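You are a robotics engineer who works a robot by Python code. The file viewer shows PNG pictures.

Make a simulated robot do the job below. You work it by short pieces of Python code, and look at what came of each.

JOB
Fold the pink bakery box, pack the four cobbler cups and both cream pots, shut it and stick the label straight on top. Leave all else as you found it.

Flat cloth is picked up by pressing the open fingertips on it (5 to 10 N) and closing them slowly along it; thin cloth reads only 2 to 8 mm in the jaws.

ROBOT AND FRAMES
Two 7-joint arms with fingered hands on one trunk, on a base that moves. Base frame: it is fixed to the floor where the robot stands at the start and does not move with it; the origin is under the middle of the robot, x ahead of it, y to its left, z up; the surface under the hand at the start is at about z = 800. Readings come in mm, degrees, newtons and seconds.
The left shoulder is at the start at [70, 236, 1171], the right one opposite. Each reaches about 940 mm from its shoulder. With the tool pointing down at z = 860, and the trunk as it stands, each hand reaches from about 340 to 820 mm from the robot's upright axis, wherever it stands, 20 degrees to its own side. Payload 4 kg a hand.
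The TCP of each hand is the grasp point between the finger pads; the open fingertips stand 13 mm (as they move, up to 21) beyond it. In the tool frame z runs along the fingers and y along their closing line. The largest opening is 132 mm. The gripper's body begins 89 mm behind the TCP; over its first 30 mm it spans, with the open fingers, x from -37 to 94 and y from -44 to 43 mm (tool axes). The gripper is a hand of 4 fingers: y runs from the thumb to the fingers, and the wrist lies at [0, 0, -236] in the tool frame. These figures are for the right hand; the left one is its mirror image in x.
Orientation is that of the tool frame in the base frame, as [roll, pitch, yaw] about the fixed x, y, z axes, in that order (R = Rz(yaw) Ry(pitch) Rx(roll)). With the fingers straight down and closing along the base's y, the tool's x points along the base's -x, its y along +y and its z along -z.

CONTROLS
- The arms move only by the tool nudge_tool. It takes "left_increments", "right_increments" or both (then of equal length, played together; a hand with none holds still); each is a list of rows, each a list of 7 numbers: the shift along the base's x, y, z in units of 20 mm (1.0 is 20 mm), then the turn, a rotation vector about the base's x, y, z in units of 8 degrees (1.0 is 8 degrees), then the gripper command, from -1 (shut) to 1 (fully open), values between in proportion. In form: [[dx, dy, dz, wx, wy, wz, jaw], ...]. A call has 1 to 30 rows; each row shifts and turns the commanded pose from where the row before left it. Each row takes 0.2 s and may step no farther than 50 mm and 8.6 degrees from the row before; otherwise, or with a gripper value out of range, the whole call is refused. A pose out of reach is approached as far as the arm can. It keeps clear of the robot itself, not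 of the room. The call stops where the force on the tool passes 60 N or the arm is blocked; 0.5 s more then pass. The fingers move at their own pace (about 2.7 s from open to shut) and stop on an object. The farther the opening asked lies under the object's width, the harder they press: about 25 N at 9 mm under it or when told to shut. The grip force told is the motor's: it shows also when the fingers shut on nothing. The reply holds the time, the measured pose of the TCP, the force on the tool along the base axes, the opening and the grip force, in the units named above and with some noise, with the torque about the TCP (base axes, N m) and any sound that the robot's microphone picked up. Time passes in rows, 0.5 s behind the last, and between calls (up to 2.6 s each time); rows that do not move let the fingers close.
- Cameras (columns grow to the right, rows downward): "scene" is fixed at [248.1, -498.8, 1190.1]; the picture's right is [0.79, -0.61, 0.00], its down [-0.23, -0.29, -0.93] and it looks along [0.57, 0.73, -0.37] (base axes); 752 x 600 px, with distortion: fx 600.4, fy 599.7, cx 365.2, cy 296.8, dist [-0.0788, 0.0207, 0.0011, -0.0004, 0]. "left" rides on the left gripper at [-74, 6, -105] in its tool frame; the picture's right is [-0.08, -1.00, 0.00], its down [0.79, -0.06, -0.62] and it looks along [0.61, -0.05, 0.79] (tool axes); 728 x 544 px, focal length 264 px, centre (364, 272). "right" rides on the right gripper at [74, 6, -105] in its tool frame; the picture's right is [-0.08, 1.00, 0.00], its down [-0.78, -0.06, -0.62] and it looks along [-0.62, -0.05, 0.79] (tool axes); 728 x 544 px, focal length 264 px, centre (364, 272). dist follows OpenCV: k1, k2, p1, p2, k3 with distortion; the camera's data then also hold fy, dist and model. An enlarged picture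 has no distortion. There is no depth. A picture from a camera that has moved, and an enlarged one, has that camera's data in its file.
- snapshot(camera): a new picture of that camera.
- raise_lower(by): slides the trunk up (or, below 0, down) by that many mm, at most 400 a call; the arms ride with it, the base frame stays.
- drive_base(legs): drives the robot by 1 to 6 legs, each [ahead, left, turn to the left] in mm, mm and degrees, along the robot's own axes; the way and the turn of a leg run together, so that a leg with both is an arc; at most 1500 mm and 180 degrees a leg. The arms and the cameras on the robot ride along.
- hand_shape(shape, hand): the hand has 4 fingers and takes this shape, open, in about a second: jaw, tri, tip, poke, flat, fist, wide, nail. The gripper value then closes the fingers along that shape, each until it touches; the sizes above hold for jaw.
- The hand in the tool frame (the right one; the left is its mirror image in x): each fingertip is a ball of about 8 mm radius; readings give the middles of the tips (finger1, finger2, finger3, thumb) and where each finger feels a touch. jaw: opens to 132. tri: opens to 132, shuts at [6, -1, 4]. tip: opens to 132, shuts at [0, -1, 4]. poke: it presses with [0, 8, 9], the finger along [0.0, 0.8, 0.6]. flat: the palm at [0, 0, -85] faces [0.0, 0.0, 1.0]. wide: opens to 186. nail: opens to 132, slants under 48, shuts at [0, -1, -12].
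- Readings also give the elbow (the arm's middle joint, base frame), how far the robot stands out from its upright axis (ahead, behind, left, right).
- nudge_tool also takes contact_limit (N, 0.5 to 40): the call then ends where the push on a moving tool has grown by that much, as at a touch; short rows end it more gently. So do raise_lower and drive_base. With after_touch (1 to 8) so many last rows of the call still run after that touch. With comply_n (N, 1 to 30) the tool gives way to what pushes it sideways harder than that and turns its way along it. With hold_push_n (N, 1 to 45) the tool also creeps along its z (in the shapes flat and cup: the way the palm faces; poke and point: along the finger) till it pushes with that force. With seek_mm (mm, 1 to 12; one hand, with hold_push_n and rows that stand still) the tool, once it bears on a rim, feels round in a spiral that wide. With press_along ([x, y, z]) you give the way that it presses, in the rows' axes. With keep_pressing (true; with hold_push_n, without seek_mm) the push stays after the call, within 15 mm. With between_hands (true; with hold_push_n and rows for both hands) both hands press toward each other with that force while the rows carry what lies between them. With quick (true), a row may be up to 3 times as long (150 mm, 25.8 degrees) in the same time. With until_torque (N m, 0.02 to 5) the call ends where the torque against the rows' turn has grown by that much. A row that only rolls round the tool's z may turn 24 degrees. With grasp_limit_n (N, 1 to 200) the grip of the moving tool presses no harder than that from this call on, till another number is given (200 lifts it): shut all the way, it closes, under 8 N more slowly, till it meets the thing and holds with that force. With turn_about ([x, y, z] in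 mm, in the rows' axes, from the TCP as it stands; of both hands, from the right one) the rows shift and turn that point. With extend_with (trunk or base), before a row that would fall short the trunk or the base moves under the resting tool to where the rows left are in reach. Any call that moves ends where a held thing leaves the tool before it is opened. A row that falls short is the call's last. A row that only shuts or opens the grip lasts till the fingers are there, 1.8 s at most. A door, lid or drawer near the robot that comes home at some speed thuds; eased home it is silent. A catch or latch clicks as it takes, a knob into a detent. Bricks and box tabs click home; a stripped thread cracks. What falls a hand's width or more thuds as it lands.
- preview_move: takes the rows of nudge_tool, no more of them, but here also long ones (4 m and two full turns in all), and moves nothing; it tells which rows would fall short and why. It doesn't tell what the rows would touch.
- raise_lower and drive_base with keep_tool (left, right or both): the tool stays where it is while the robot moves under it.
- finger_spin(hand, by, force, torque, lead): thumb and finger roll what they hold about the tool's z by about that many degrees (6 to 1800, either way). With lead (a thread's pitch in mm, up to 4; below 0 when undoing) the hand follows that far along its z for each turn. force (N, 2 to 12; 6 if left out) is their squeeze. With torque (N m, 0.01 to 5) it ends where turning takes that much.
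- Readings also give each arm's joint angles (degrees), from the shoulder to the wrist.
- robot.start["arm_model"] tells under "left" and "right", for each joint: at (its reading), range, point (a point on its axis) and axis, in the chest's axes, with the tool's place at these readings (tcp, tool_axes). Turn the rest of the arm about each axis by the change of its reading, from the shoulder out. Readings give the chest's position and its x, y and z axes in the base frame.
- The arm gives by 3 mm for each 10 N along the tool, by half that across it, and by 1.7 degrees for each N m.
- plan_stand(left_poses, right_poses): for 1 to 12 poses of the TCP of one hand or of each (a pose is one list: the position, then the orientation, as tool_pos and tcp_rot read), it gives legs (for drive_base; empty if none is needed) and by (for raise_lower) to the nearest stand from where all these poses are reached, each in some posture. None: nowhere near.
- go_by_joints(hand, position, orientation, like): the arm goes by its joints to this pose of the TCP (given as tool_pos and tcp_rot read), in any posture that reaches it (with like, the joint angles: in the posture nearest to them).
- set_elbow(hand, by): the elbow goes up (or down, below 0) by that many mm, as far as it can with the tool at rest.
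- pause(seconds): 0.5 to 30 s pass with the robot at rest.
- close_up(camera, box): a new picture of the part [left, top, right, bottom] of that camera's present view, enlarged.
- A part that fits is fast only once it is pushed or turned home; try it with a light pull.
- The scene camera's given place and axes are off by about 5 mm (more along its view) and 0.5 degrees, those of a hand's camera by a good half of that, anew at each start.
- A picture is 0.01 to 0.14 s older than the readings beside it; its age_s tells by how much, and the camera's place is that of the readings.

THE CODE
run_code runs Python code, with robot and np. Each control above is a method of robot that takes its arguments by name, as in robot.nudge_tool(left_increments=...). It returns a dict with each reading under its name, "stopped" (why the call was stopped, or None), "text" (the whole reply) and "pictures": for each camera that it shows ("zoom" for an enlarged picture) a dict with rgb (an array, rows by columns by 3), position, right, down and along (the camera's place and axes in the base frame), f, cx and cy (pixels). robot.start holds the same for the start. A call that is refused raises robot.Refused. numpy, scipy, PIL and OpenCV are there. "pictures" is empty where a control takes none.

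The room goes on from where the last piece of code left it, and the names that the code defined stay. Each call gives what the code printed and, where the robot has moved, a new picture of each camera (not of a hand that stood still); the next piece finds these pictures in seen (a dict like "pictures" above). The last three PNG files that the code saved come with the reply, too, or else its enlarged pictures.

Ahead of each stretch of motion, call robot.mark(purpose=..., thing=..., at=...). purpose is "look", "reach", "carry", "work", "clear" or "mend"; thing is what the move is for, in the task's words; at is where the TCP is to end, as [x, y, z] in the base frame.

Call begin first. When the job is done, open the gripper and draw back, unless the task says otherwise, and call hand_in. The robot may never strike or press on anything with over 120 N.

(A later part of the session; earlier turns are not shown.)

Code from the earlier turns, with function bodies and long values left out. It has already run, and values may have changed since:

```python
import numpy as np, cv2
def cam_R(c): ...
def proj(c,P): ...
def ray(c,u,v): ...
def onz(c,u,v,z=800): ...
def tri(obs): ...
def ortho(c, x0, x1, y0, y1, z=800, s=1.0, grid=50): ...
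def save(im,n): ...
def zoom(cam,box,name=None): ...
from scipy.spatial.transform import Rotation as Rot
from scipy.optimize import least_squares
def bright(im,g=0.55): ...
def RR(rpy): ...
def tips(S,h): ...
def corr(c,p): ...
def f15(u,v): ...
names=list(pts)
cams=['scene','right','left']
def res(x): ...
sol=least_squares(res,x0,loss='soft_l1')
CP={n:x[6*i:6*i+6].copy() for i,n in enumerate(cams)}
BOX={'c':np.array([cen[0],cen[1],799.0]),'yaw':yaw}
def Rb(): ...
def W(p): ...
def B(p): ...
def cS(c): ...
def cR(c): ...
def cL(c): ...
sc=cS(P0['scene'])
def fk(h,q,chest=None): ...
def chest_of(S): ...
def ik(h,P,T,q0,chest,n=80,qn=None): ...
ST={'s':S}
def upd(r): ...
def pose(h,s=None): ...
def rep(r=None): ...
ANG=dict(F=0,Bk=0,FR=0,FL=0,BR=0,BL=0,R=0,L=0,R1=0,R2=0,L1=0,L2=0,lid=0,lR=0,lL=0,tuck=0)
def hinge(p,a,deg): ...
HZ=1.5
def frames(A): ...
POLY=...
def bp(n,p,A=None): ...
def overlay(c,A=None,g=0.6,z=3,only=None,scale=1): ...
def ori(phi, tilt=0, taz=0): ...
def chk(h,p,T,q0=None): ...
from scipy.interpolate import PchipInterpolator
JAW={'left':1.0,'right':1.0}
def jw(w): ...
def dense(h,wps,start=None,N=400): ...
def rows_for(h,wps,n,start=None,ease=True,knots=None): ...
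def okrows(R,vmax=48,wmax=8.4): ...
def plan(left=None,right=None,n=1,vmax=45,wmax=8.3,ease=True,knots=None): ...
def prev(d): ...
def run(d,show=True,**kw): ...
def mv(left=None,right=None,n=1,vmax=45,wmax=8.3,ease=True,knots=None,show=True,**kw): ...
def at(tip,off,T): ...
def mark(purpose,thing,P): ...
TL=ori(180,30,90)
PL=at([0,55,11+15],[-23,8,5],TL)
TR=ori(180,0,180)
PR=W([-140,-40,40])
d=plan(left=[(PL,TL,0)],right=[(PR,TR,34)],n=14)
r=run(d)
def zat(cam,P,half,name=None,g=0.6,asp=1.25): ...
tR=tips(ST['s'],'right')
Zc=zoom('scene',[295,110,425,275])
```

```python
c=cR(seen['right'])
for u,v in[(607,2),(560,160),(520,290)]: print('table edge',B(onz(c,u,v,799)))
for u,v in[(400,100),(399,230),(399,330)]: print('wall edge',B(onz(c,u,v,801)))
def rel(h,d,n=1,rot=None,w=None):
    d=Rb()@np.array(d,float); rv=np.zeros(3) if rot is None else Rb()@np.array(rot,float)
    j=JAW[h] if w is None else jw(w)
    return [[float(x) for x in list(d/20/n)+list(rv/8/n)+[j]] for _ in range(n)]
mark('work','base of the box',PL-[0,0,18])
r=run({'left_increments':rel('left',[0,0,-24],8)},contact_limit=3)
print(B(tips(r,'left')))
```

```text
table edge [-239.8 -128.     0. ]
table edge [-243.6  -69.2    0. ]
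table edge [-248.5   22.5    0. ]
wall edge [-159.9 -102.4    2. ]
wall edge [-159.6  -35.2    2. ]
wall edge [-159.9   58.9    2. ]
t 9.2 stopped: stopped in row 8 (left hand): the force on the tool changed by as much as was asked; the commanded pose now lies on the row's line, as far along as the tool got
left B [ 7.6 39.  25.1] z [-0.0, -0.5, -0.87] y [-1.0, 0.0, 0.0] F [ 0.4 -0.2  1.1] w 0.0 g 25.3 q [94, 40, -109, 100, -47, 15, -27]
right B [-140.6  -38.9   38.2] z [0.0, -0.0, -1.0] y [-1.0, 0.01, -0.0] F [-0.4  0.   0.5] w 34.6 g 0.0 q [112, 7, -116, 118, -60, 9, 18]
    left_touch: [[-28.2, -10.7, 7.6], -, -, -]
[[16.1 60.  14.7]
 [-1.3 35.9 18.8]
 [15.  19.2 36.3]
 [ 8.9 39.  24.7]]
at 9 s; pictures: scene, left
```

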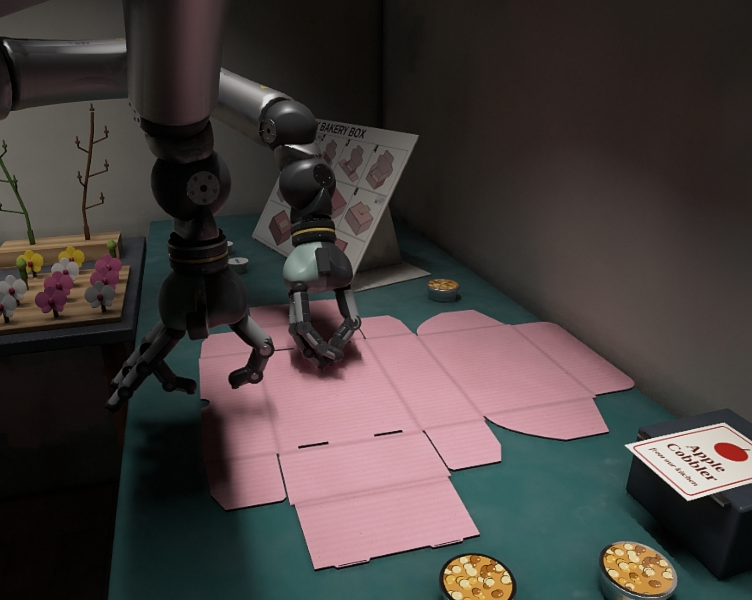

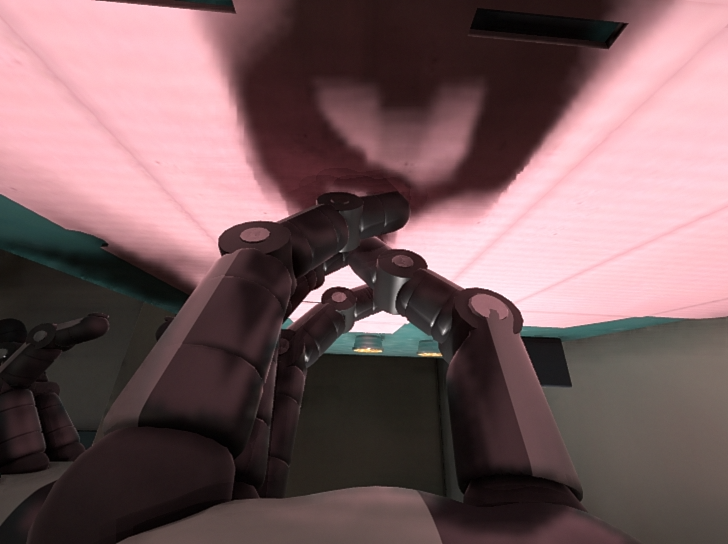

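```python
BOX['c'][2]=800.0
r=run({'left_increments':rel('left',[0,0,0],8)},hold_push_n=13,press_along=[0,0,-1],keep_pressing=True)
print(B(tips(r,'left')))
TR=ori(180,2,180); F2=np.array([0,25.2,-11.4])
PR=at([-172,-40,9.5+5],F2,TR)
mark('reach','front wall of the box',PR-[0,0,5])
r=mv(right=[(PR,TR)],n=4,show=False)
r=run({'right_increments':rel('right',[0,0,-10],5)},contact_limit=3)
print(B(tips(r,'right')))
tR=tips(r,'right');Zn=zat('scene',(tR[1]+tR[3])/2,38,'a.png',0.4);Zn2=zat('right',tR[1],22,'b.png',0.35)
```

```text
t 13.6 stopped: None
left B [ 6.5 37.9 21.9] z [0.01, -0.5, -0.87] y [-1.0, -0.0, -0.0] F [-4.4 -1.4 12.9] w 0.0 g 24.7 q [94, 40, -109, 100, -47, 14, -27]
right B [-141.2  -39.2   37.6] z [0.0, -0.0, -1.0] y [-1.0, 0.01, -0.0] F [-0.2  0.1  0. ] w 34.6 g 0.1 q [112, 7, -116, 118, -60, 9, 18]
    left_touch: [[-28.4, -14.1, 5.6], -, -, -]
[[15.9 58.8 13.1]
 [-3.4 34.6 15.6]
 [14.9 18.8 33.8]
 [ 5.4 37.2 22.2]]
t 17.0 stopped: stopped in row 5 (right hand): the force on the tool changed by as much as was asked; the commanded pose now lies on the row's line, as far along as the tool got
left B [ 6.3 37.4 21.8] z [0.01, -0.5, -0.87] y [-1.0, -0.0, -0.01] F [-4.2 -2.1 12.4] w 0.0 g 25.4 q [94, 40, -109, 100, -47, 14, -27]
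right B [-145.9  -39.3   -1.9] z [0.04, 0.0, -1.0] y [-1.0, -0.0, -0.04] F [0.2 0.2 2.4] w 34.5 g 0.1 q [108, 6, -120, 117, -58, 1, 18]
    left_touch: [[-28.4, -13.4, 5.8], -, -, -]
    right_touch: [-, -, -, [0.9, -24.1, -3.6]]
[[-249.1  -63.1    5.9]
 [-171.5  -40.     8.4]
 [-248.9  -17.     6.9]
 [-120.8  -39.1   12. ]]
at 19 s; pictures: scene, right, a.png, b.png
```

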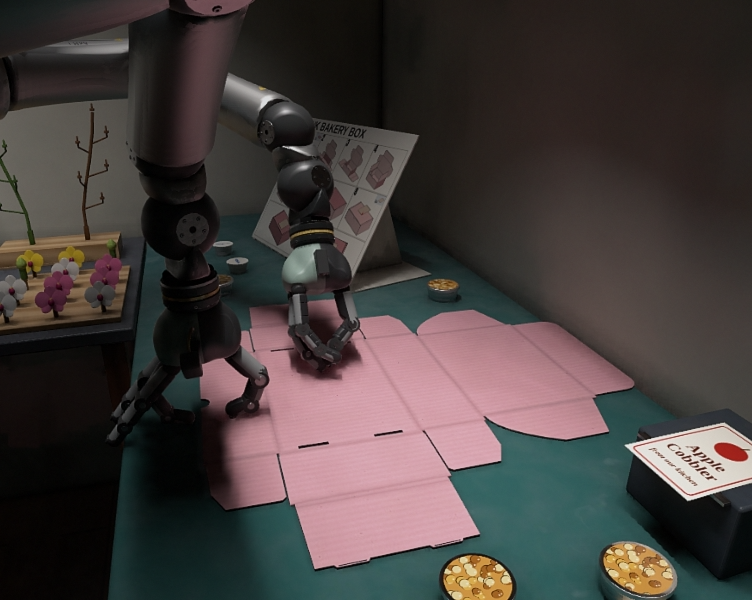

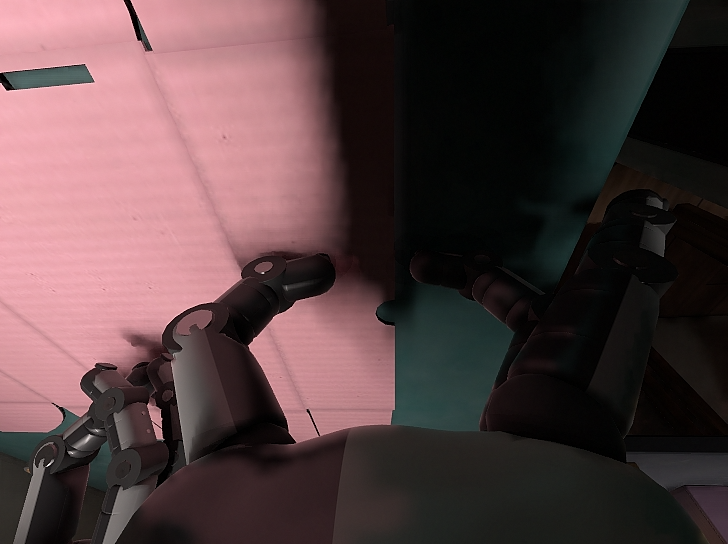

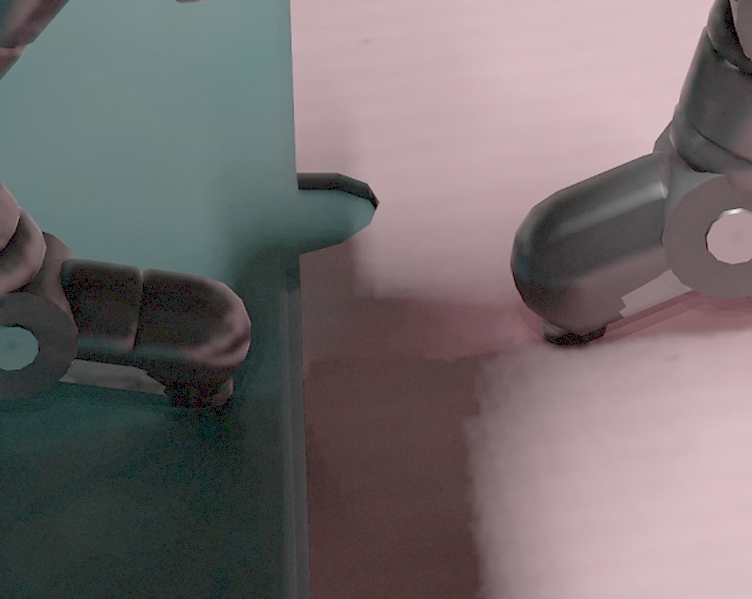

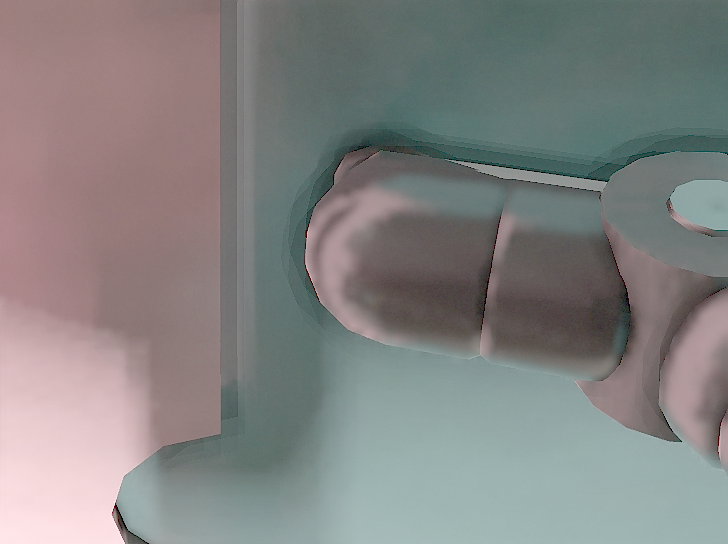

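```python
mark('work','front wall of the box',pose('right')[0])
rows=[[0,0,0,0,0,0,jw(w)] for w in (34,34,30,26,22,18,14,14,14)]
r=run({'right_increments':rows},hold_push_n=4,grasp_limit_n=8)
print(B(tips(r,'right')), r['right_fingertips'])
tR=tips(r,'right');Zn=zat('scene',(tR[1]+tR[3])/2,30,'a.png',0.4);Zn2=zat('right',tR[1],22,'b.png',0.35)
```

```text
t 22.8 stopped: None
left B [ 6.9 37.7 21. ] z [0.01, -0.49, -0.87] y [-1.0, -0.0, -0.01] F [-5.1 -0.7 14. ] w 0.0 g 25.0 q [94, 40, -109, 100, -47, 14, -27]
right B [-146.8  -41.4   -1.7] z [0.03, 0.0, -1.0] y [-1.0, -0.0, -0.03] F [-0.9  0.1  4.3] w 13.3 g 0.0 q [108, 6, -119, 117, -58, 2, 18]
    left_touch: [[-29.1, -13.7, 4.4], -, -, -]
    right_touch: [[22.6, 94.5, -4.4], [0.0, 10.2, -4.5], -, [0.8, -15.6, -4.6]]
[[-245.2  -64.8    4.5]
 [-161.6  -41.5    9.5]
 [-250.3  -18.1    8.1]
 [-131.7  -41.1   11.2]] [[23.3, 98.2, -9.2], [0.1, 14.4, -11.6], [-23.4, 103.1, -12.8], [-0.3, -15.5, -12.4]]
at 25 s; pictures: scene, right, a.png, b.png
```

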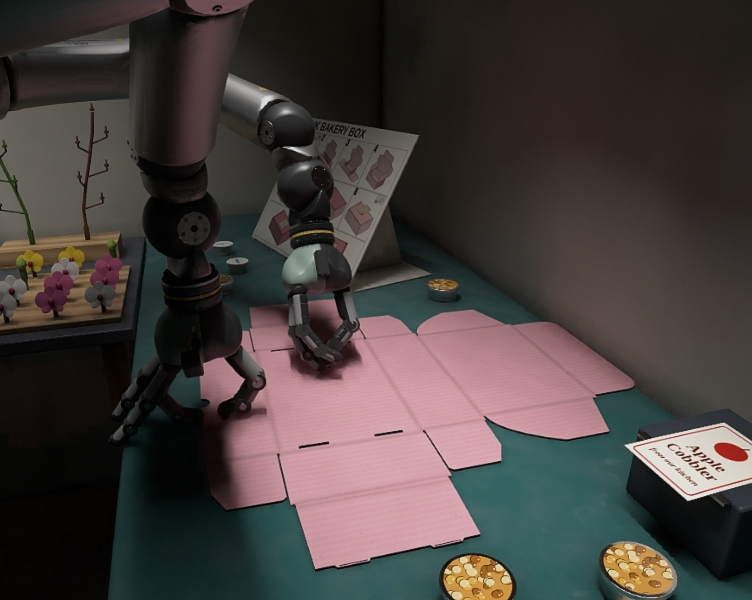

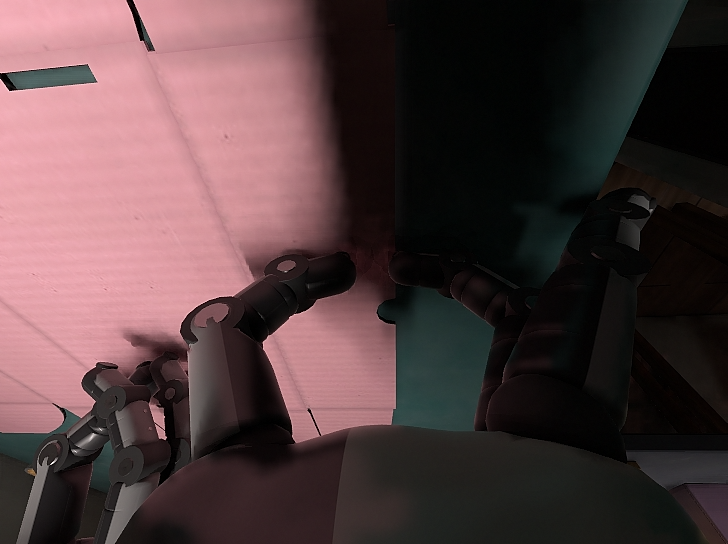

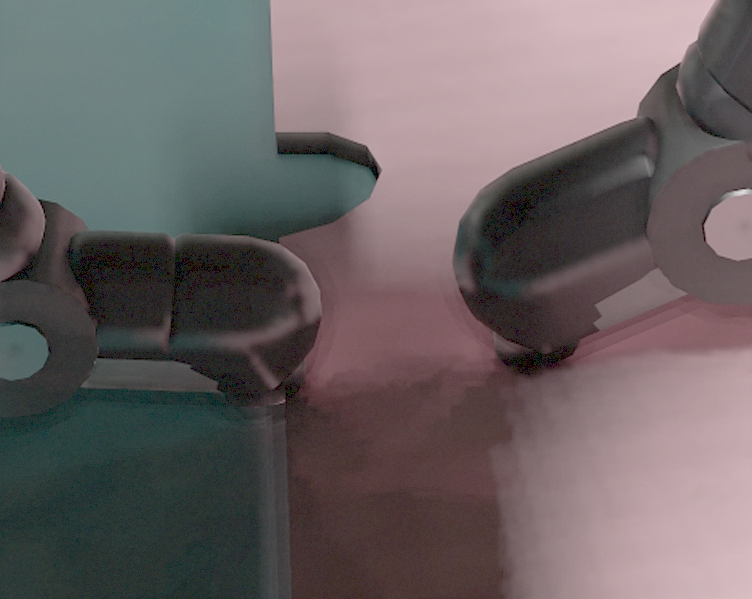

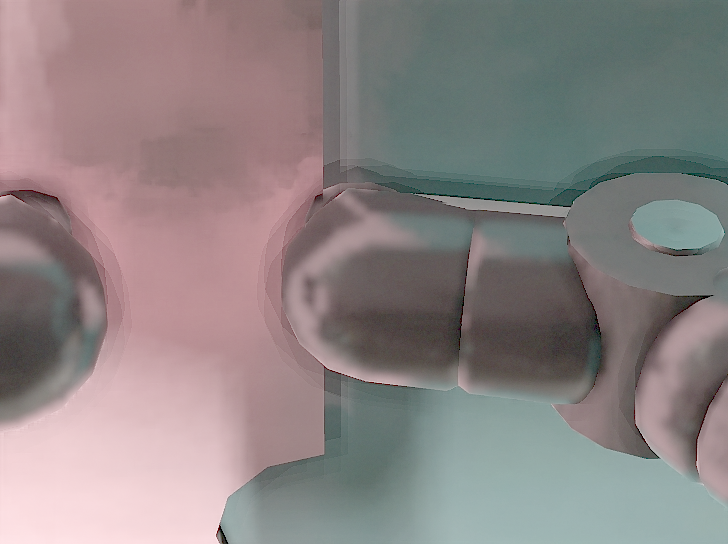

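```python
mark('mend','front wall of the box',W([-97,-60,30]))
TJ=ori(180,5,180); FJ=np.array([0,74,5.])
p,T=pose('right')
r=mv(right=[(p+[0,0,18],T),(W([-112,-55,36]),TJ)],n=5,show=False,grasp_limit_n=200)
r=upd(robot.hand_shape(shape='jaw',hand='right')); JAW['right']=1.0
print(B(tips(r,'right')))
r=mv(right=[(at([-171,-60,13],FJ,TJ),TJ)],n=4,show=False)
r=run({'right_increments':rel('right',[0,0,-10],5)},contact_limit=4)
print(B(tips(r,'right')))
```

```text
[[-190.   -75.5   22.4]
 [-184.   -52.7   21.8]
 [-187.7  -29.9   23. ]
 [ -40.7  -53.2   36.1]]
t 31.8 stopped: stopped in row 5 (right hand): the force on the tool changed by as much as was asked; the commanded pose now lies on the row's line, as far along as the tool got
left B [ 7.1 37.7 21. ] z [0.01, -0.49, -0.87] y [-1.0, -0.0, -0.01] F [-4.8 -0.8 12.8] w 0.0 g 25.4 q [94, 40, -109, 100, -47, 14, -27]
right B [-100.1  -60.5   17.9] z [0.08, 0.0, -1.0] y [-1.0, -0.0, -0.08] F [-0.9 -0.7  1.7] w 131.7 g 0.1 q [110, 10, -120, 115, -59, 2, 12]
    left_touch: [[-27.3, -14.1, 4.9], -, -, -]
    right_touch: [[22.9, 74.1, 12.1], [0.2, 74.9, 12.6], [-23.4, 74.9, 13.0], -]
[[-172.9  -83.8    7.1]
 [-173.4  -60.2    6.2]
 [-173.   -37.9    6.8]
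 [ -25.2  -61.    19.9]]
at 32 s; pictures: scene, right
```

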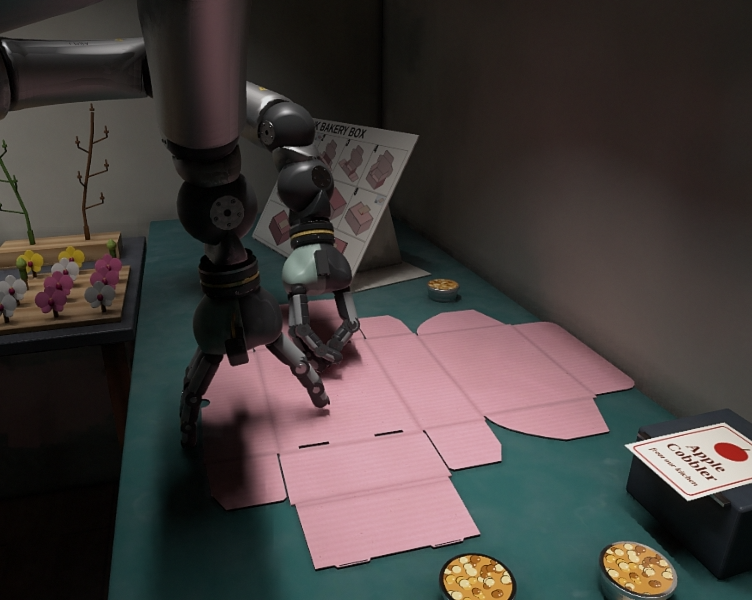

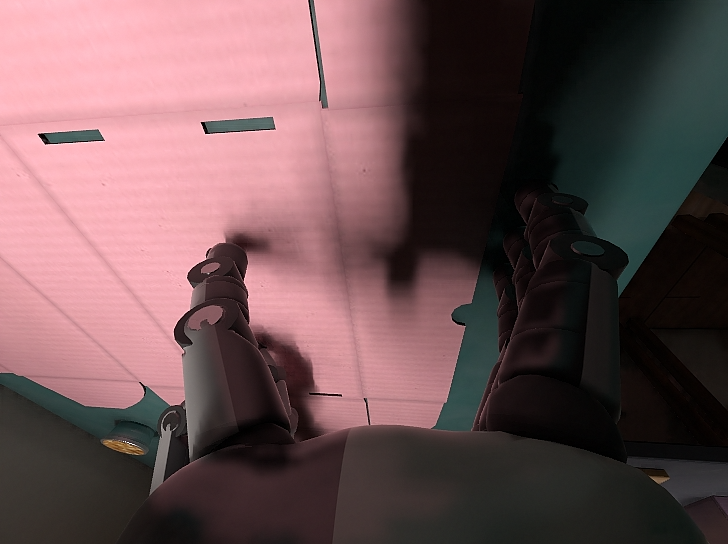

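```python
mark('work','front wall of the box',W([-88,-60,18]))
r=run({'right_increments':rel('right',[6,0,0],4)},hold_push_n=3,press_along=[0,0,-1])
print(B(tips(r,'right')))
r=run({'right_increments':rel('right',[10,0,0],7)},contact_limit=6)
print(B(tips(r,'right')))
tR=tips(r,'right');Zn=zat('scene',tR[0],25,'a.png',0.35)
```

```text
t 34.0 stopped: None
left B [ 7.1 37.7 21. ] z [0.01, -0.49, -0.87] y [-1.0, -0.0, -0.01] F [-4.5  0.3 13.1] w 0.0 g 25.1 q [94, 40, -109, 100, -47, 14, -27]
right B [-91.8 -59.6  19.5] z [0.08, -0.0, -1.0] y [-1.0, -0.0, -0.08] F [-0.7  0.2  2.4] w 131.7 g 0.1 q [110, 10, -120, 114, -59, 3, 11]
    left_touch: [[-27.9, -14.1, 5.6], -, -, -]
    right_touch: [[22.7, 75.4, 12.8], [0.3, 75.1, 12.2], [-22.6, 75.3, 12.1], -]
[[-166.2  -82.6    8.1]
 [-166.9  -59.1    8.5]
 [-164.7  -37.     8.3]
 [ -16.9  -60.1   21.5]]
t 36.1 stopped: None
left B [ 8.5 36.9 19.3] z [0.01, -0.5, -0.87] y [-1.0, -0.0, -0.01] F [-1.8  0.1 11.5] w 0.0 g 25.4 q [94, 40, -109, 100, -47, 14, -28]
right B [-84.8 -60.8  19.9] z [0.08, 0.0, -1.0] y [-1.0, -0.0, -0.08] F [-3.7  0.4  3.3] w 131.1 g 0.1 q [110, 10, -120, 112, -59, 4, 9]
    left_touch: [[-27.6, -16.4, 3.0], -, -, -]
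    right_touch: [[23.2, 70.7, 10.1], [-0.1, 71.4, 9.8], [-23.4, 70.7, 10.4], -]
[[-158.6  -83.4    8.8]
 [-159.9  -60.4    9.1]
 [-159.4  -38.     9.4]
 [  -9.9  -61.4   21.6]]
at 37 s; pictures: scene, right, a.png
```

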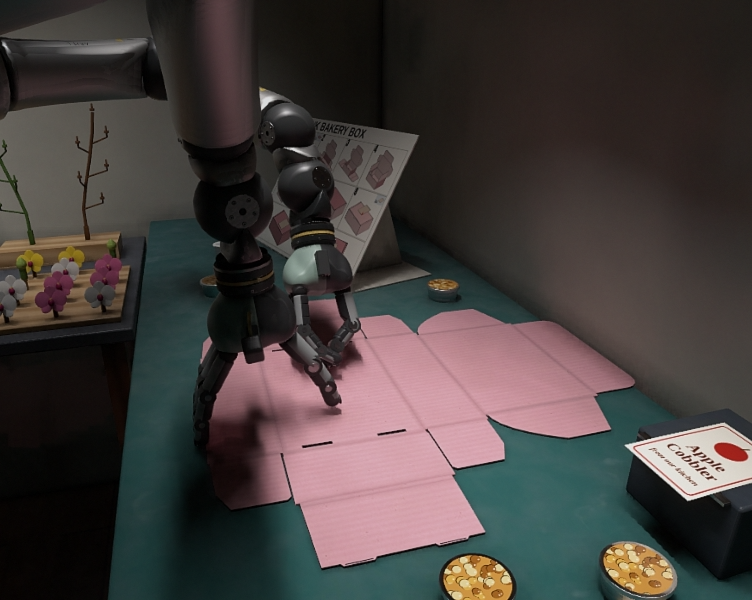

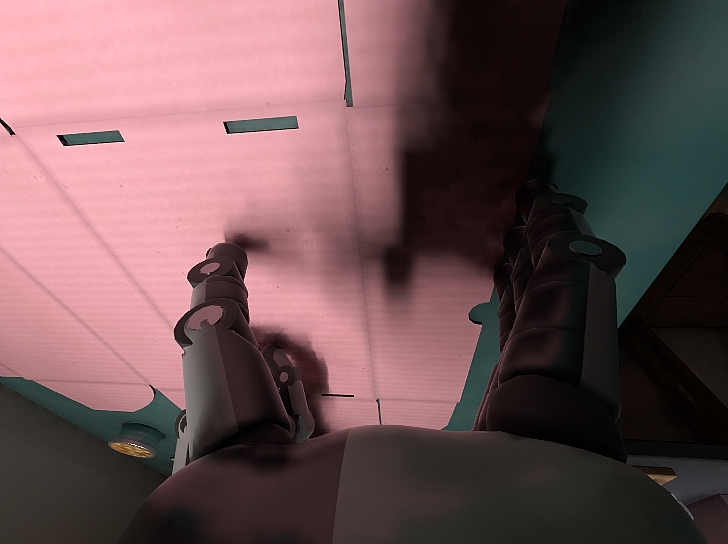

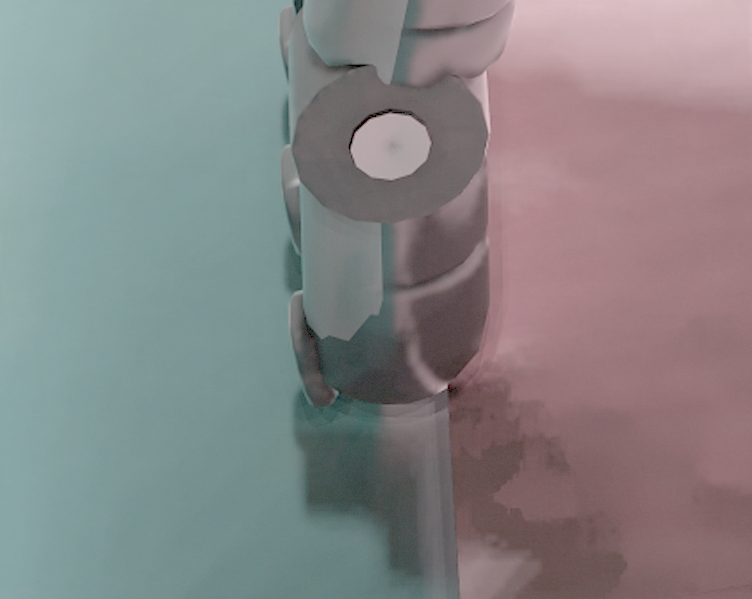

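```python
p,T=pose('right')
Zh=zat('scene',p+[0,0,75],115,'a.png',0.45)
def onplane(c,u,v,P,n):
    d=ray(c,u,v); return c['position']+d*((P-c['position'])@n)/(d@n)
C0=BOX['c'].copy(); YAW0=BOX['yaw']
print(B(onz(sc,85,238,800)),B(onz(sc,30,243,800)))
Za=cS(zoom('scene',[190,400,400,580])); save(overlay(Za),'b.png')
Zb=cS(zoom('scene',[400,370,650,570])); save(overlay(Zb),'c.png')
```

```text
[-410.6  816.8    0. ] [-530.8  810.9    0. ]
at 42 s; pictures: a.png, b.png, c.png
```

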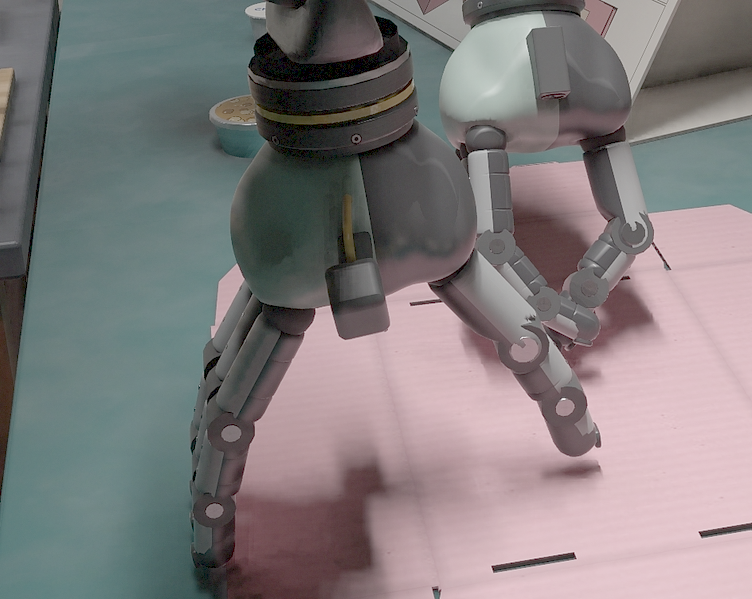

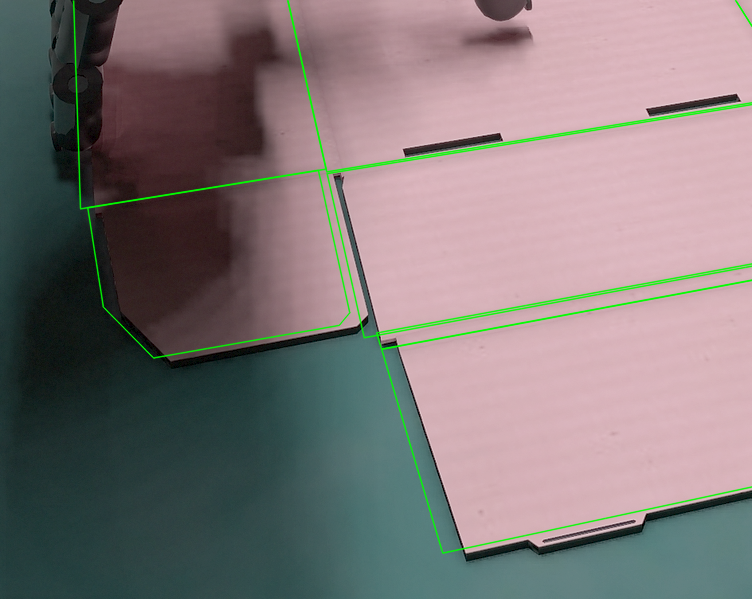

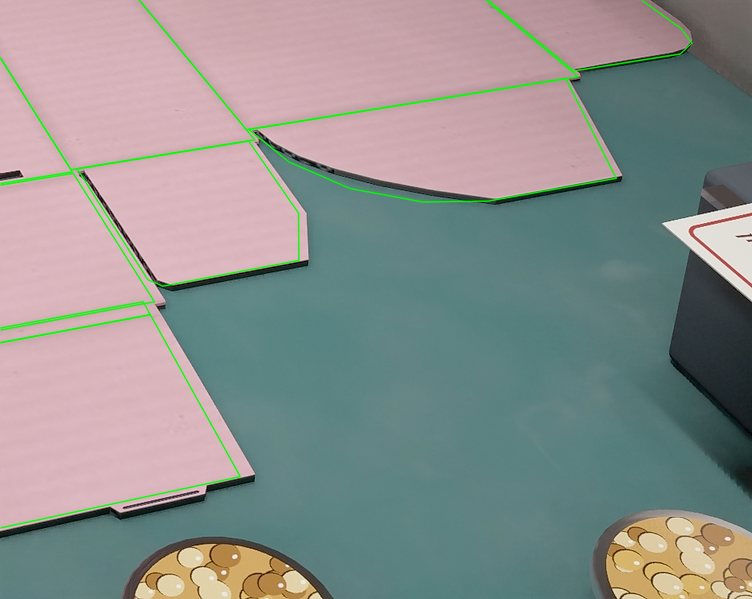

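```python
p,T=pose('right')
for n,(u,v),xx in[('pip',(231,433),33),('dip',(214,510),33),('base',(289,312),23),('tpip',(524,349),11),('tdip',(565,407),10),('tbase',(455,275),0),('camL',(338,338),94),('camR',(389,331),94)]:
    print(n,(onplane(Zh,u,v,p+T[:,0]*xx,T[:,0])-p)@T)
mark('mend','front wall of the box',p+[0,0,14])
r=run({'right_increments':rel('right',[0.3,0,6],3)+rel('right',[0.9,0,8],3)})
print(B(tips(r,'right')))
tR=tips(r,'right');Zn=zat('scene',tR[0]+[0,0,-10],45,'a.png',0.35)
```

```text
pip [ 33.   57.3 -48.4]
dip [ 33.   69.1 -17.3]
base [ 23.   28.9 -88. ]
tpip [ 11.  -57.6 -46.1]
tdip [ 10.  -71.4 -15.3]
tbase [  0.  -35.7 -78.7]
camL [  94.    13.6 -110.7]
camR [  94.    -3.  -109.6]
t 43.6 stopped: None
left B [ 8.8 37.  19.3] z [0.01, -0.5, -0.87] y [-1.0, -0.0, -0.01] F [-1.4 -1.6 12.6] w 0.0 g 25.1 q [94, 40, -109, 100, -47, 14, -28]
right B [-79.9 -61.2  32.1] z [0.09, 0.0, -1.0] y [-1.0, -0.0, -0.09] F [ 0.5  0.1 -0.2] w 131.6 g 0.1 q [111, 11, -119, 113, -60, 5, 10]
    left_touch: [[-27.9, -15.6, 3.6], -, -, -]
[[-152.2  -84.5   19.8]
 [-152.9  -61.    20.1]
 [-153.4  -38.1   20.4]
 [  -5.   -61.7   34.5]]
at 45 s; pictures: scene, right, a.png
```

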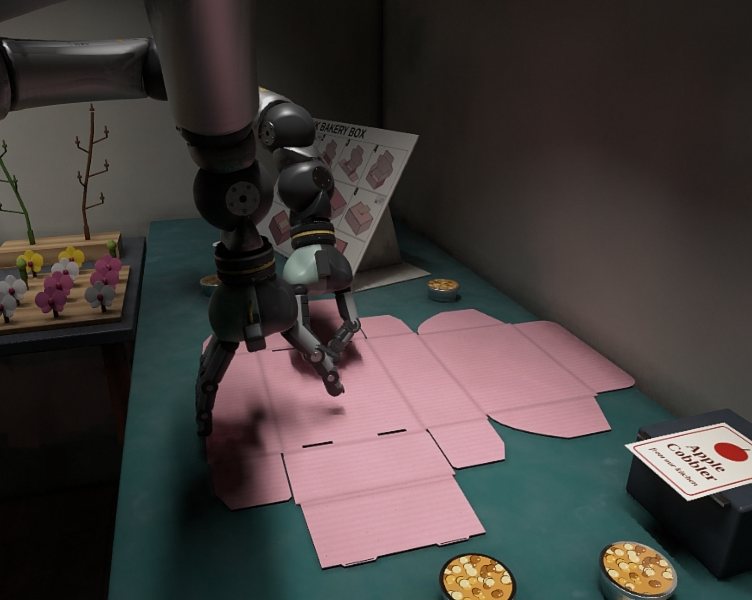

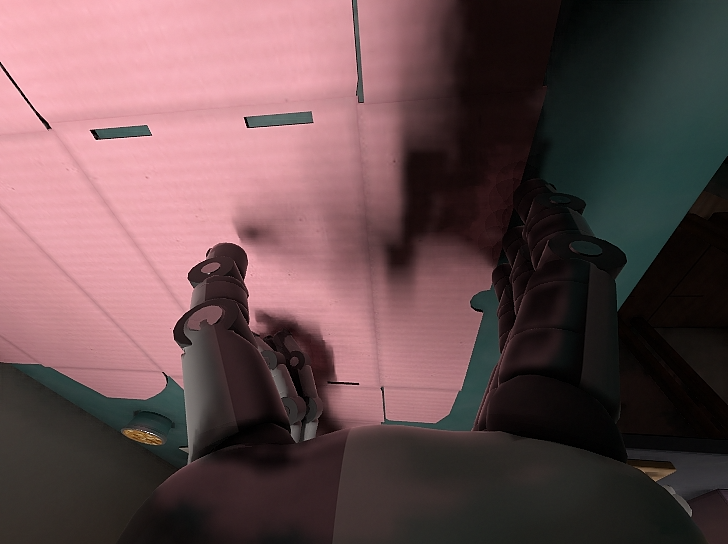

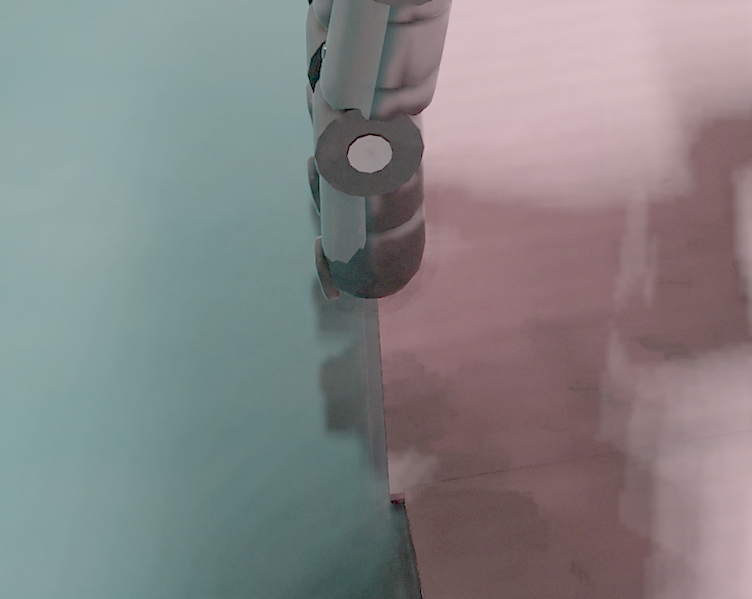

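```python
mark('work','pink bakery box',pose('left')[0]+Rb()@[-200,0,0])
r=upd(robot.drive_base(legs=[[-200,0,0]],contact_limit=25)); rep(); print(r['robot x, y, heading'])
```

```text
t 50.4 stopped: None
left B [-188.5   37.    18. ] z [0.01, -0.5, -0.87] y [-1.0, -0.0, -0.01] F [ 3.2 -0.3  7.8] w 0.0 g 25.2 q [94, 40, -109, 100, -46, 14, -28]
right B [-279.   -63.3   31.5] z [0.09, 0.0, -1.0] y [-1.0, -0.01, -0.09] F [-0.7 -0.9 -0.6] w 131.5 g 0.1 q [111, 11, -119, 113, -60, 5, 10]
    left_touch: [[-27.8, -20.9, 1.5], -, -, -]
[-76.6, 293.5, -21.9]
at 51 s; pictures: scene, right, left
```

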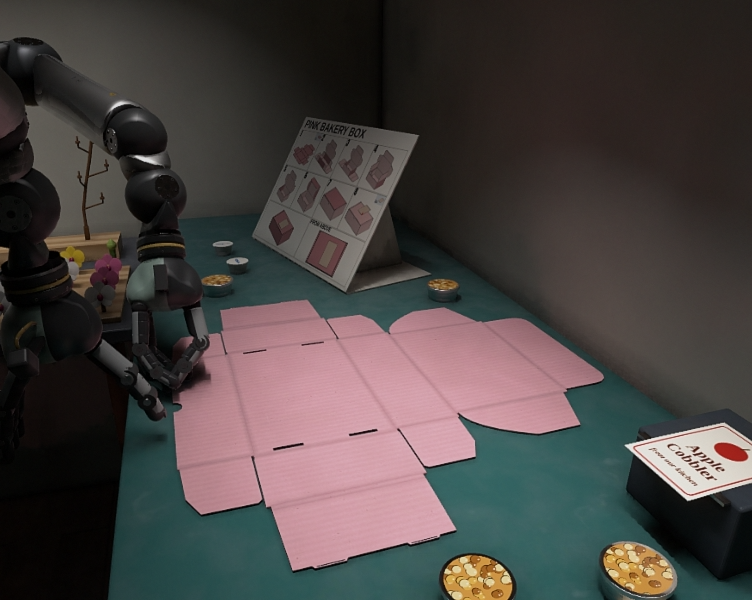

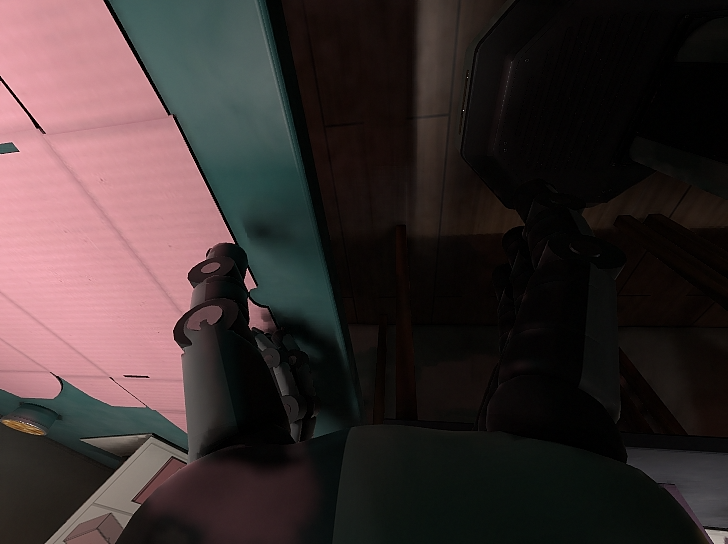

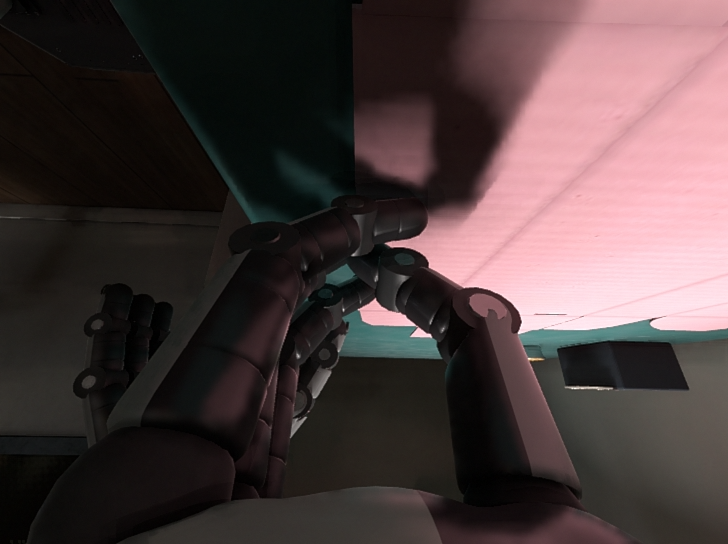

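```python
Zc=zoom('scene',[250,110,425,295]); save(bright(Zc['rgb'],0.6),'a.png')
Zc2=zoom('scene',[290,215,375,295]); save(bright(Zc2['rgb'],0.6),'b.png')
def res2(x): return np.r_[res(x),(x[18]-803)/0.2]
sol=least_squares(res2,sol.x,loss='soft_l1'); x=sol.x
print(x[:18].reshape(3,6).round(2).tolist(),x[18],np.sqrt(np.mean(sol.fun**2)))
CP={n:x[6*i:6*i+6].copy() for i,n in enumerate(cams)}
XY={n:x[19+2*i:21+2*i] for i,n in enumerate(names)}
d=(XY['inLF']-XY['inRF'])+(XY['lidFL']-XY['lidFR'])+(XY['fwL']-XY['fwR']); yaw=np.degrees(np.arctan2(d[1],d[0]))-90
cen=(XY['baseFL']+XY['baseFR']+XY['baseBL']+XY['baseBR'])/4; print(yaw,cen)
c_,s_=np.cos(np.radians(yaw)),np.sin(np.radians(yaw))
print({n:(round((XY[n]-cen)@[c_,s_],1),round((XY[n]-cen)@[-s_,c_],1)) for n in names})
Zb=cS(zoom('scene',[160,280,620,590])); save(bright(Zb['rgb']),'c.png')
```

```text
[[-1.22, 1.88, 9.33, -0.04, 0.35, 0.11], [-1.25, 0.25, -1.76, 0.0, 0.06, 0.34], [-1.04, 0.16, 6.49, 0.02, 0.22, 0.05]] 802.9693279534356 0.523943304723178
-22.214502771690007 [614.4  54. ]
{'inRF': (np.float64(-73.1), np.float64(-282.0)), 'outRF': (np.float64(-80.3), np.float64(-201.0)), 'earFRi': (np.float64(-82.6), np.float64(-189.4)), 'earFRe': (np.float64(-86.1), np.float64(-194.1)), 'inRB': (np.float64(72.5), np.float64(-282.4)), 'outRB': (np.float64(79.4), np.float64(-200.8)), 'baseFR': (np.float64(-79.1), np.float64(-121.6)), 'baseBR': (np.float64(80.1), np.float64(-120.9)), 's1a': (np.float64(-58.2), np.float64(-113.1)), 's1b': (np.float64(-25.7), np.float64(-113.5)), 's1c': (np.float64(-58.4), np.float64(-117.7)), 's2a': (np.float64(25.0), np.float64(-113.5)), 's2b': (np.float64(57.9), np.float64(-113.5)), 's2c': (np.float64(57.3), np.float64(-117.9)), 'ear1': (np.float64(-138.3), np.float64(-193.2)), 'ear2': (np.float64(-151.0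), np.float64(-168.1)), 'fwR': (np.float64(-156.5), np.float64(-119.7)), 'notchR': (np.float64(-156.5), np.float64(-9.9)), 'earBR1': (np.float64(137.8), np.float64(-193.5)), 'earBR2': (np.float64(150.5), np.float64(-168.0)), 'earBRroot': (np.float64(154.0), np.float64(-120.7)), 'lidhR': (np.float64(157.4), np.float64(-113.1)), 'lf1': (np.float64(222.7), np.float64(-180.0)), 'lf2': (np.float64(277.8), np.float64(-180.1)), 'lf3': (np.float64(302.9), np.float64(-113.3)), 'lidFR': (np.float64(308.5), np.float64(-112.4)), 'fwL': (np.float64(-156.6), np.float64(120.3)), 'outLF': (np.float64(-80.5), np.float64(201.4)), 'inLF': (np.float64(-73.6), np.float64(283.6)), 'baseFL': (np.float64(-80.7), np.float64(121.1)), 'baseBL': (np.float64(79.7), np.float64(121.4)), 's3a': (np.float64(-58.3), np.float64(118.9)), 's3b': (np.float64(-25.8), np.float64(118.7)), 's4a': (np.float64(24.9), np.float64(118.9)), 's4b': (np.float64(57.4), np.float64(118.2)), 'inLB': (np.float64(70.8), np.float64(284.4)), 'lidFL': (np.float64(309.0), np.float64(109.2)), 'lidhL': (np.float64(156.5), np.float64(114.1)), 'tuckR': (np.float64(373.0), np.float64(-101.6)), 'tuckmid': (np.float64(379.1), np.float64(-8.8)), 'tuckroot': (np.float64(311.2), np.float64(-108.1)), 'tab1a': (np.float64(-57.1), np.float64(-282.5)), 'tab1b': (np.float64(-55.4), np.float64(-285.2)), 'tab1c': (np.float64(-28.0), np.float64(-284.8)), 'tab1d': (np.float64(-26.4), np.float64(-281.9)), 'inRroot': (np.float64(-76.4), np.float64(-201.2)), 'earFRroot': (np.float64(-154.5), np.float64(-119.8))}
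at 56 s; pictures: a.png, b.png, c.png
```

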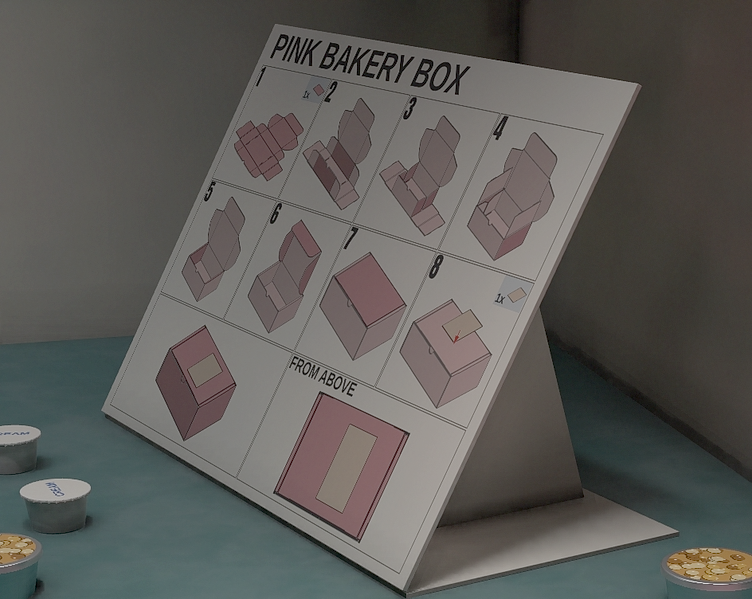

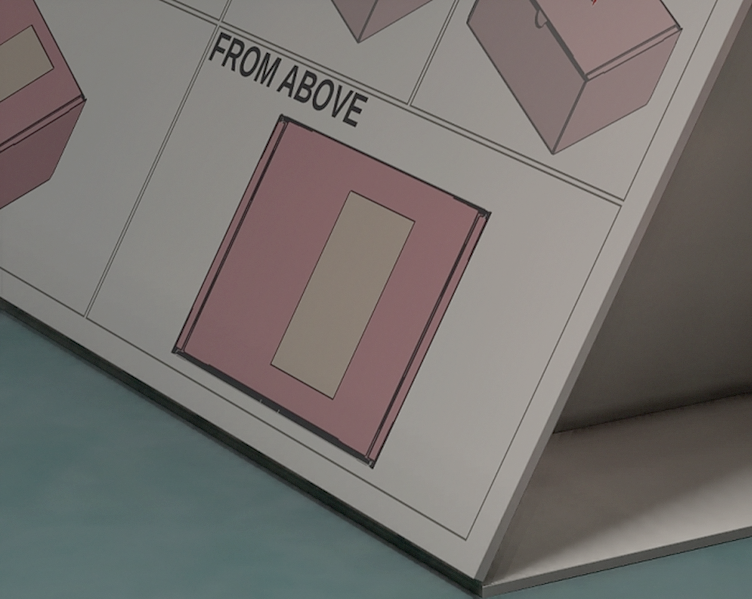

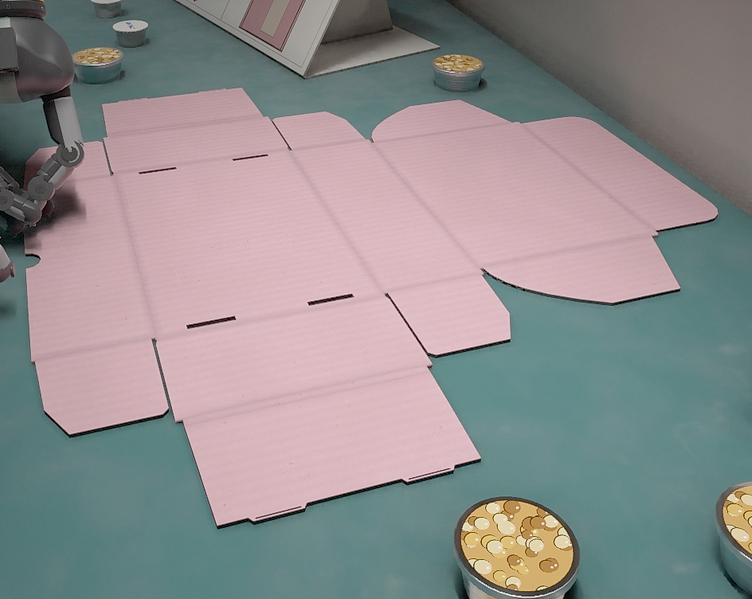

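```python
k=0.995
POLY={n:[(a*k,b*k) for a,b in pl] for n,pl in POLY.items()}
for n,s in(('R',-1),('L',1)): POLY['l'+n]=[(a,s*b) for a,b in[(158,112.5),(166,135),(181,156),(200,170),(222.7,180),(277.8,180),(303,112.5)]]
def frames(A):
    f={'base':np.eye(4)}
    f['F']=hinge([-80,0,HZ],[0,1,0],A['F']);f['Bk']=hinge([80,0,HZ],[0,-1,0],A['Bk'])
    f['lid']=f['Bk']@hinge([157,0,HZ],[0,-1,0],A['lid']);f['tuck']=f['lid']@hinge([309.5,0,HZ],[0,-1,0],A['tuck'])
    for n,s in(('R',-1),('L',1)):
        f['F'+n]=f['F']@hinge([0,s*119,HZ],[s,0,0],A['F'+n]);f['B'+n]=f['Bk']@hinge([0,s*119,HZ],[s,0,0],A['B'+n])
        f['l'+n]=f['lid']@hinge([0,s*111,HZ],[s,0,0],A['l'+n])
        f[n]=hinge([0,s*122.3,HZ],[s,0,0],A[n]);f[n+'1']=f[n]@hinge([0,s*200,HZ],[s,0,0],A[n+'1']);f[n+'2']=f[n+'1']@hinge([0,s*206.5,HZ],[s,0,0],A[n+'2'])
    return f
GC=C0.copy();GY=YAW0   # fixed table frame = first box frame
def GW(p): return GC+np.array(p,float)@Rot.from_euler('z',GY,degrees=True).as_matrix().T
def G(p): return (np.array(p,float)-GC)@Rot.from_euler('z',GY,degrees=True).as_matrix()
def fit(obs,free=(),fitpose=True,commit=True):
    # obs: (cam,panel,(a,b,z),u,v)
    def unpack(x):
        A=dict(ANG); 
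        for i,n in enumerate(free): A[n]=x[3+i]
        return A
    x0=np.r_[BOX['c'][:2],BOX['yaw'],[ANG[n] for n in free]]
    def f(x):
        A=unpack(x);fr=frames(A);R=Rot.from_euler('z',x[2],degrees=True).as_matrix();r=[]
        for c,n,p,u,v in obs:
            q=fr[n][:3,:3]@np.array(p,float)+fr[n][:3,3];P=np.r_[x[:2],800]+R@q
            r+=list((proj(c,P)[0]-[u,v])*((P-c['position'])@c['along'])/c['f'])
        r+=list((x[:3]-x0[:3])*(1e-3 if fitpose else 100))+list((x[3:]-x0[3:])*1e-3)
        return np.array(r)
    s=least_squares(f,x0,loss='soft_l1');x=s.x
    print('centre(table frame)',G(np.r_[x[:2],800])[:2],'yaw %.1f'%x[2],{n:round(float(x[3+i]),1) for i,n in enumerate(free)},'res',np.linalg.norm(s.fun[:2*len(obs)].reshape(-1,2),axis=1))
    if commit: BOX['c']=np.r_[x[:2],800.];BOX['yaw']=x[2];ANG.update(unpack(x))
KP={'inRF':('R2',(-72.8,-282.6,3)),'inRB':('R2',(72.8,-282.6,3)),'outRF':('R',(-80,-201,3)),'outRB':('R',(80,-201,3)),'inLF':('L2',(-72.8,282.6,3)),'inLB':('L2',(72.8,282.6,3)),'outLF':('L',(-80,201,3)),'outLB':('L',(80,201,3)),
'fwR':('F',(-156.6,-120,3)),'fwL':('F',(-156.6,120,3)),'notchR':('F',(-156.6,-10,3)),'notchL':('F',(-156.6,10,3)),'lidFL':('lid',(308.7,112,3)),'lidFR':('lid',(308.7,-112,3)),'lidhR':('Bk',(157,-113.5,3)),'lidhL':('Bk',(157,113.5,3))}
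for n,s in(('R',-1),('L',1)):
    KP['baseF'+n]=('base',(-80,s*121.3,3));KP['baseB'+n]=('base',(80,s*121.3,3))
    KP['lf1'+n]=('l'+n,(222.7,s*180,3));KP['lf2'+n]=('l'+n,(277.8,s*180,3))
    for e,t in(('F',-1),('B',1)):
        KP['e'+e+n+'0']=(e+n,(t*86.1,s*194,3));KP['e'+e+n+'1']=(e+n,(t*138,s*193.4,3));KP['e'+e+n+'2']=(e+n,(t*150.8,s*168,3));KP['e'+e+n+'3']=(e+n,(t*154.3,s*120,3))
def O(c,**kw): return [(c,*KP[k],*uv) for k,uv in kw.items()]
fit(O(Zb,inRF=(218,524),inRB=(481,459),outRF=(176,420),outRB=(431,364),lf2R=(680,289),inLF=(103,104),inLB=(242,88),lidFL=(520,122),fwR=(31,360),baseFR=(156,338),baseBR=(387,293)))
c=cR(seen['right'])
EDGE=[onz(c,u,v,800) for u,v in[(258,0),(325,260),(357,400)]]; print(G(EDGE),B(EDGE))
TH=ori(270,0,0); PH=W([10,105,16+8])
q=chk('left',B(PH),TH)
p,T=pose('left')
d=plan(left=[(p+[0,0,22],T,20),(PH+[0,0,14],ori(255,5,90),132),(PH,TH,132)],n=12);prev(d)
```

```text
centre(table frame) [-33.    4.7] yaw -19.3 {} res [0.9 0.5 0.2 1.  0.5 0.8 1.2 2.1 0.7 0.6 0.6]
[[-239.8 -160.3    0. ]
 [-245.8  -39.     0. ]
 [-250.7  150.1    0. ]] [[-215.2 -154.     0. ]
 [-214.8  -32.5    0. ]
 [-209.7  156.6    0. ]]
left [ 10. 105.  24.] q [  95    0 -128   34  -71   33   40] err 0.0 0.0 margin 13 elbow [-270.  185.  383.]
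14 rows: every row is in reach
left fingertips at the last pose, as now bent (base frame): [[612.0, 185.0, 828.0], [627.0, 157.0, 817.0], [653.0, 163.0, 823.0], [630.0, 167.0, 825.0]]
at 58 s; pictures: scene
```

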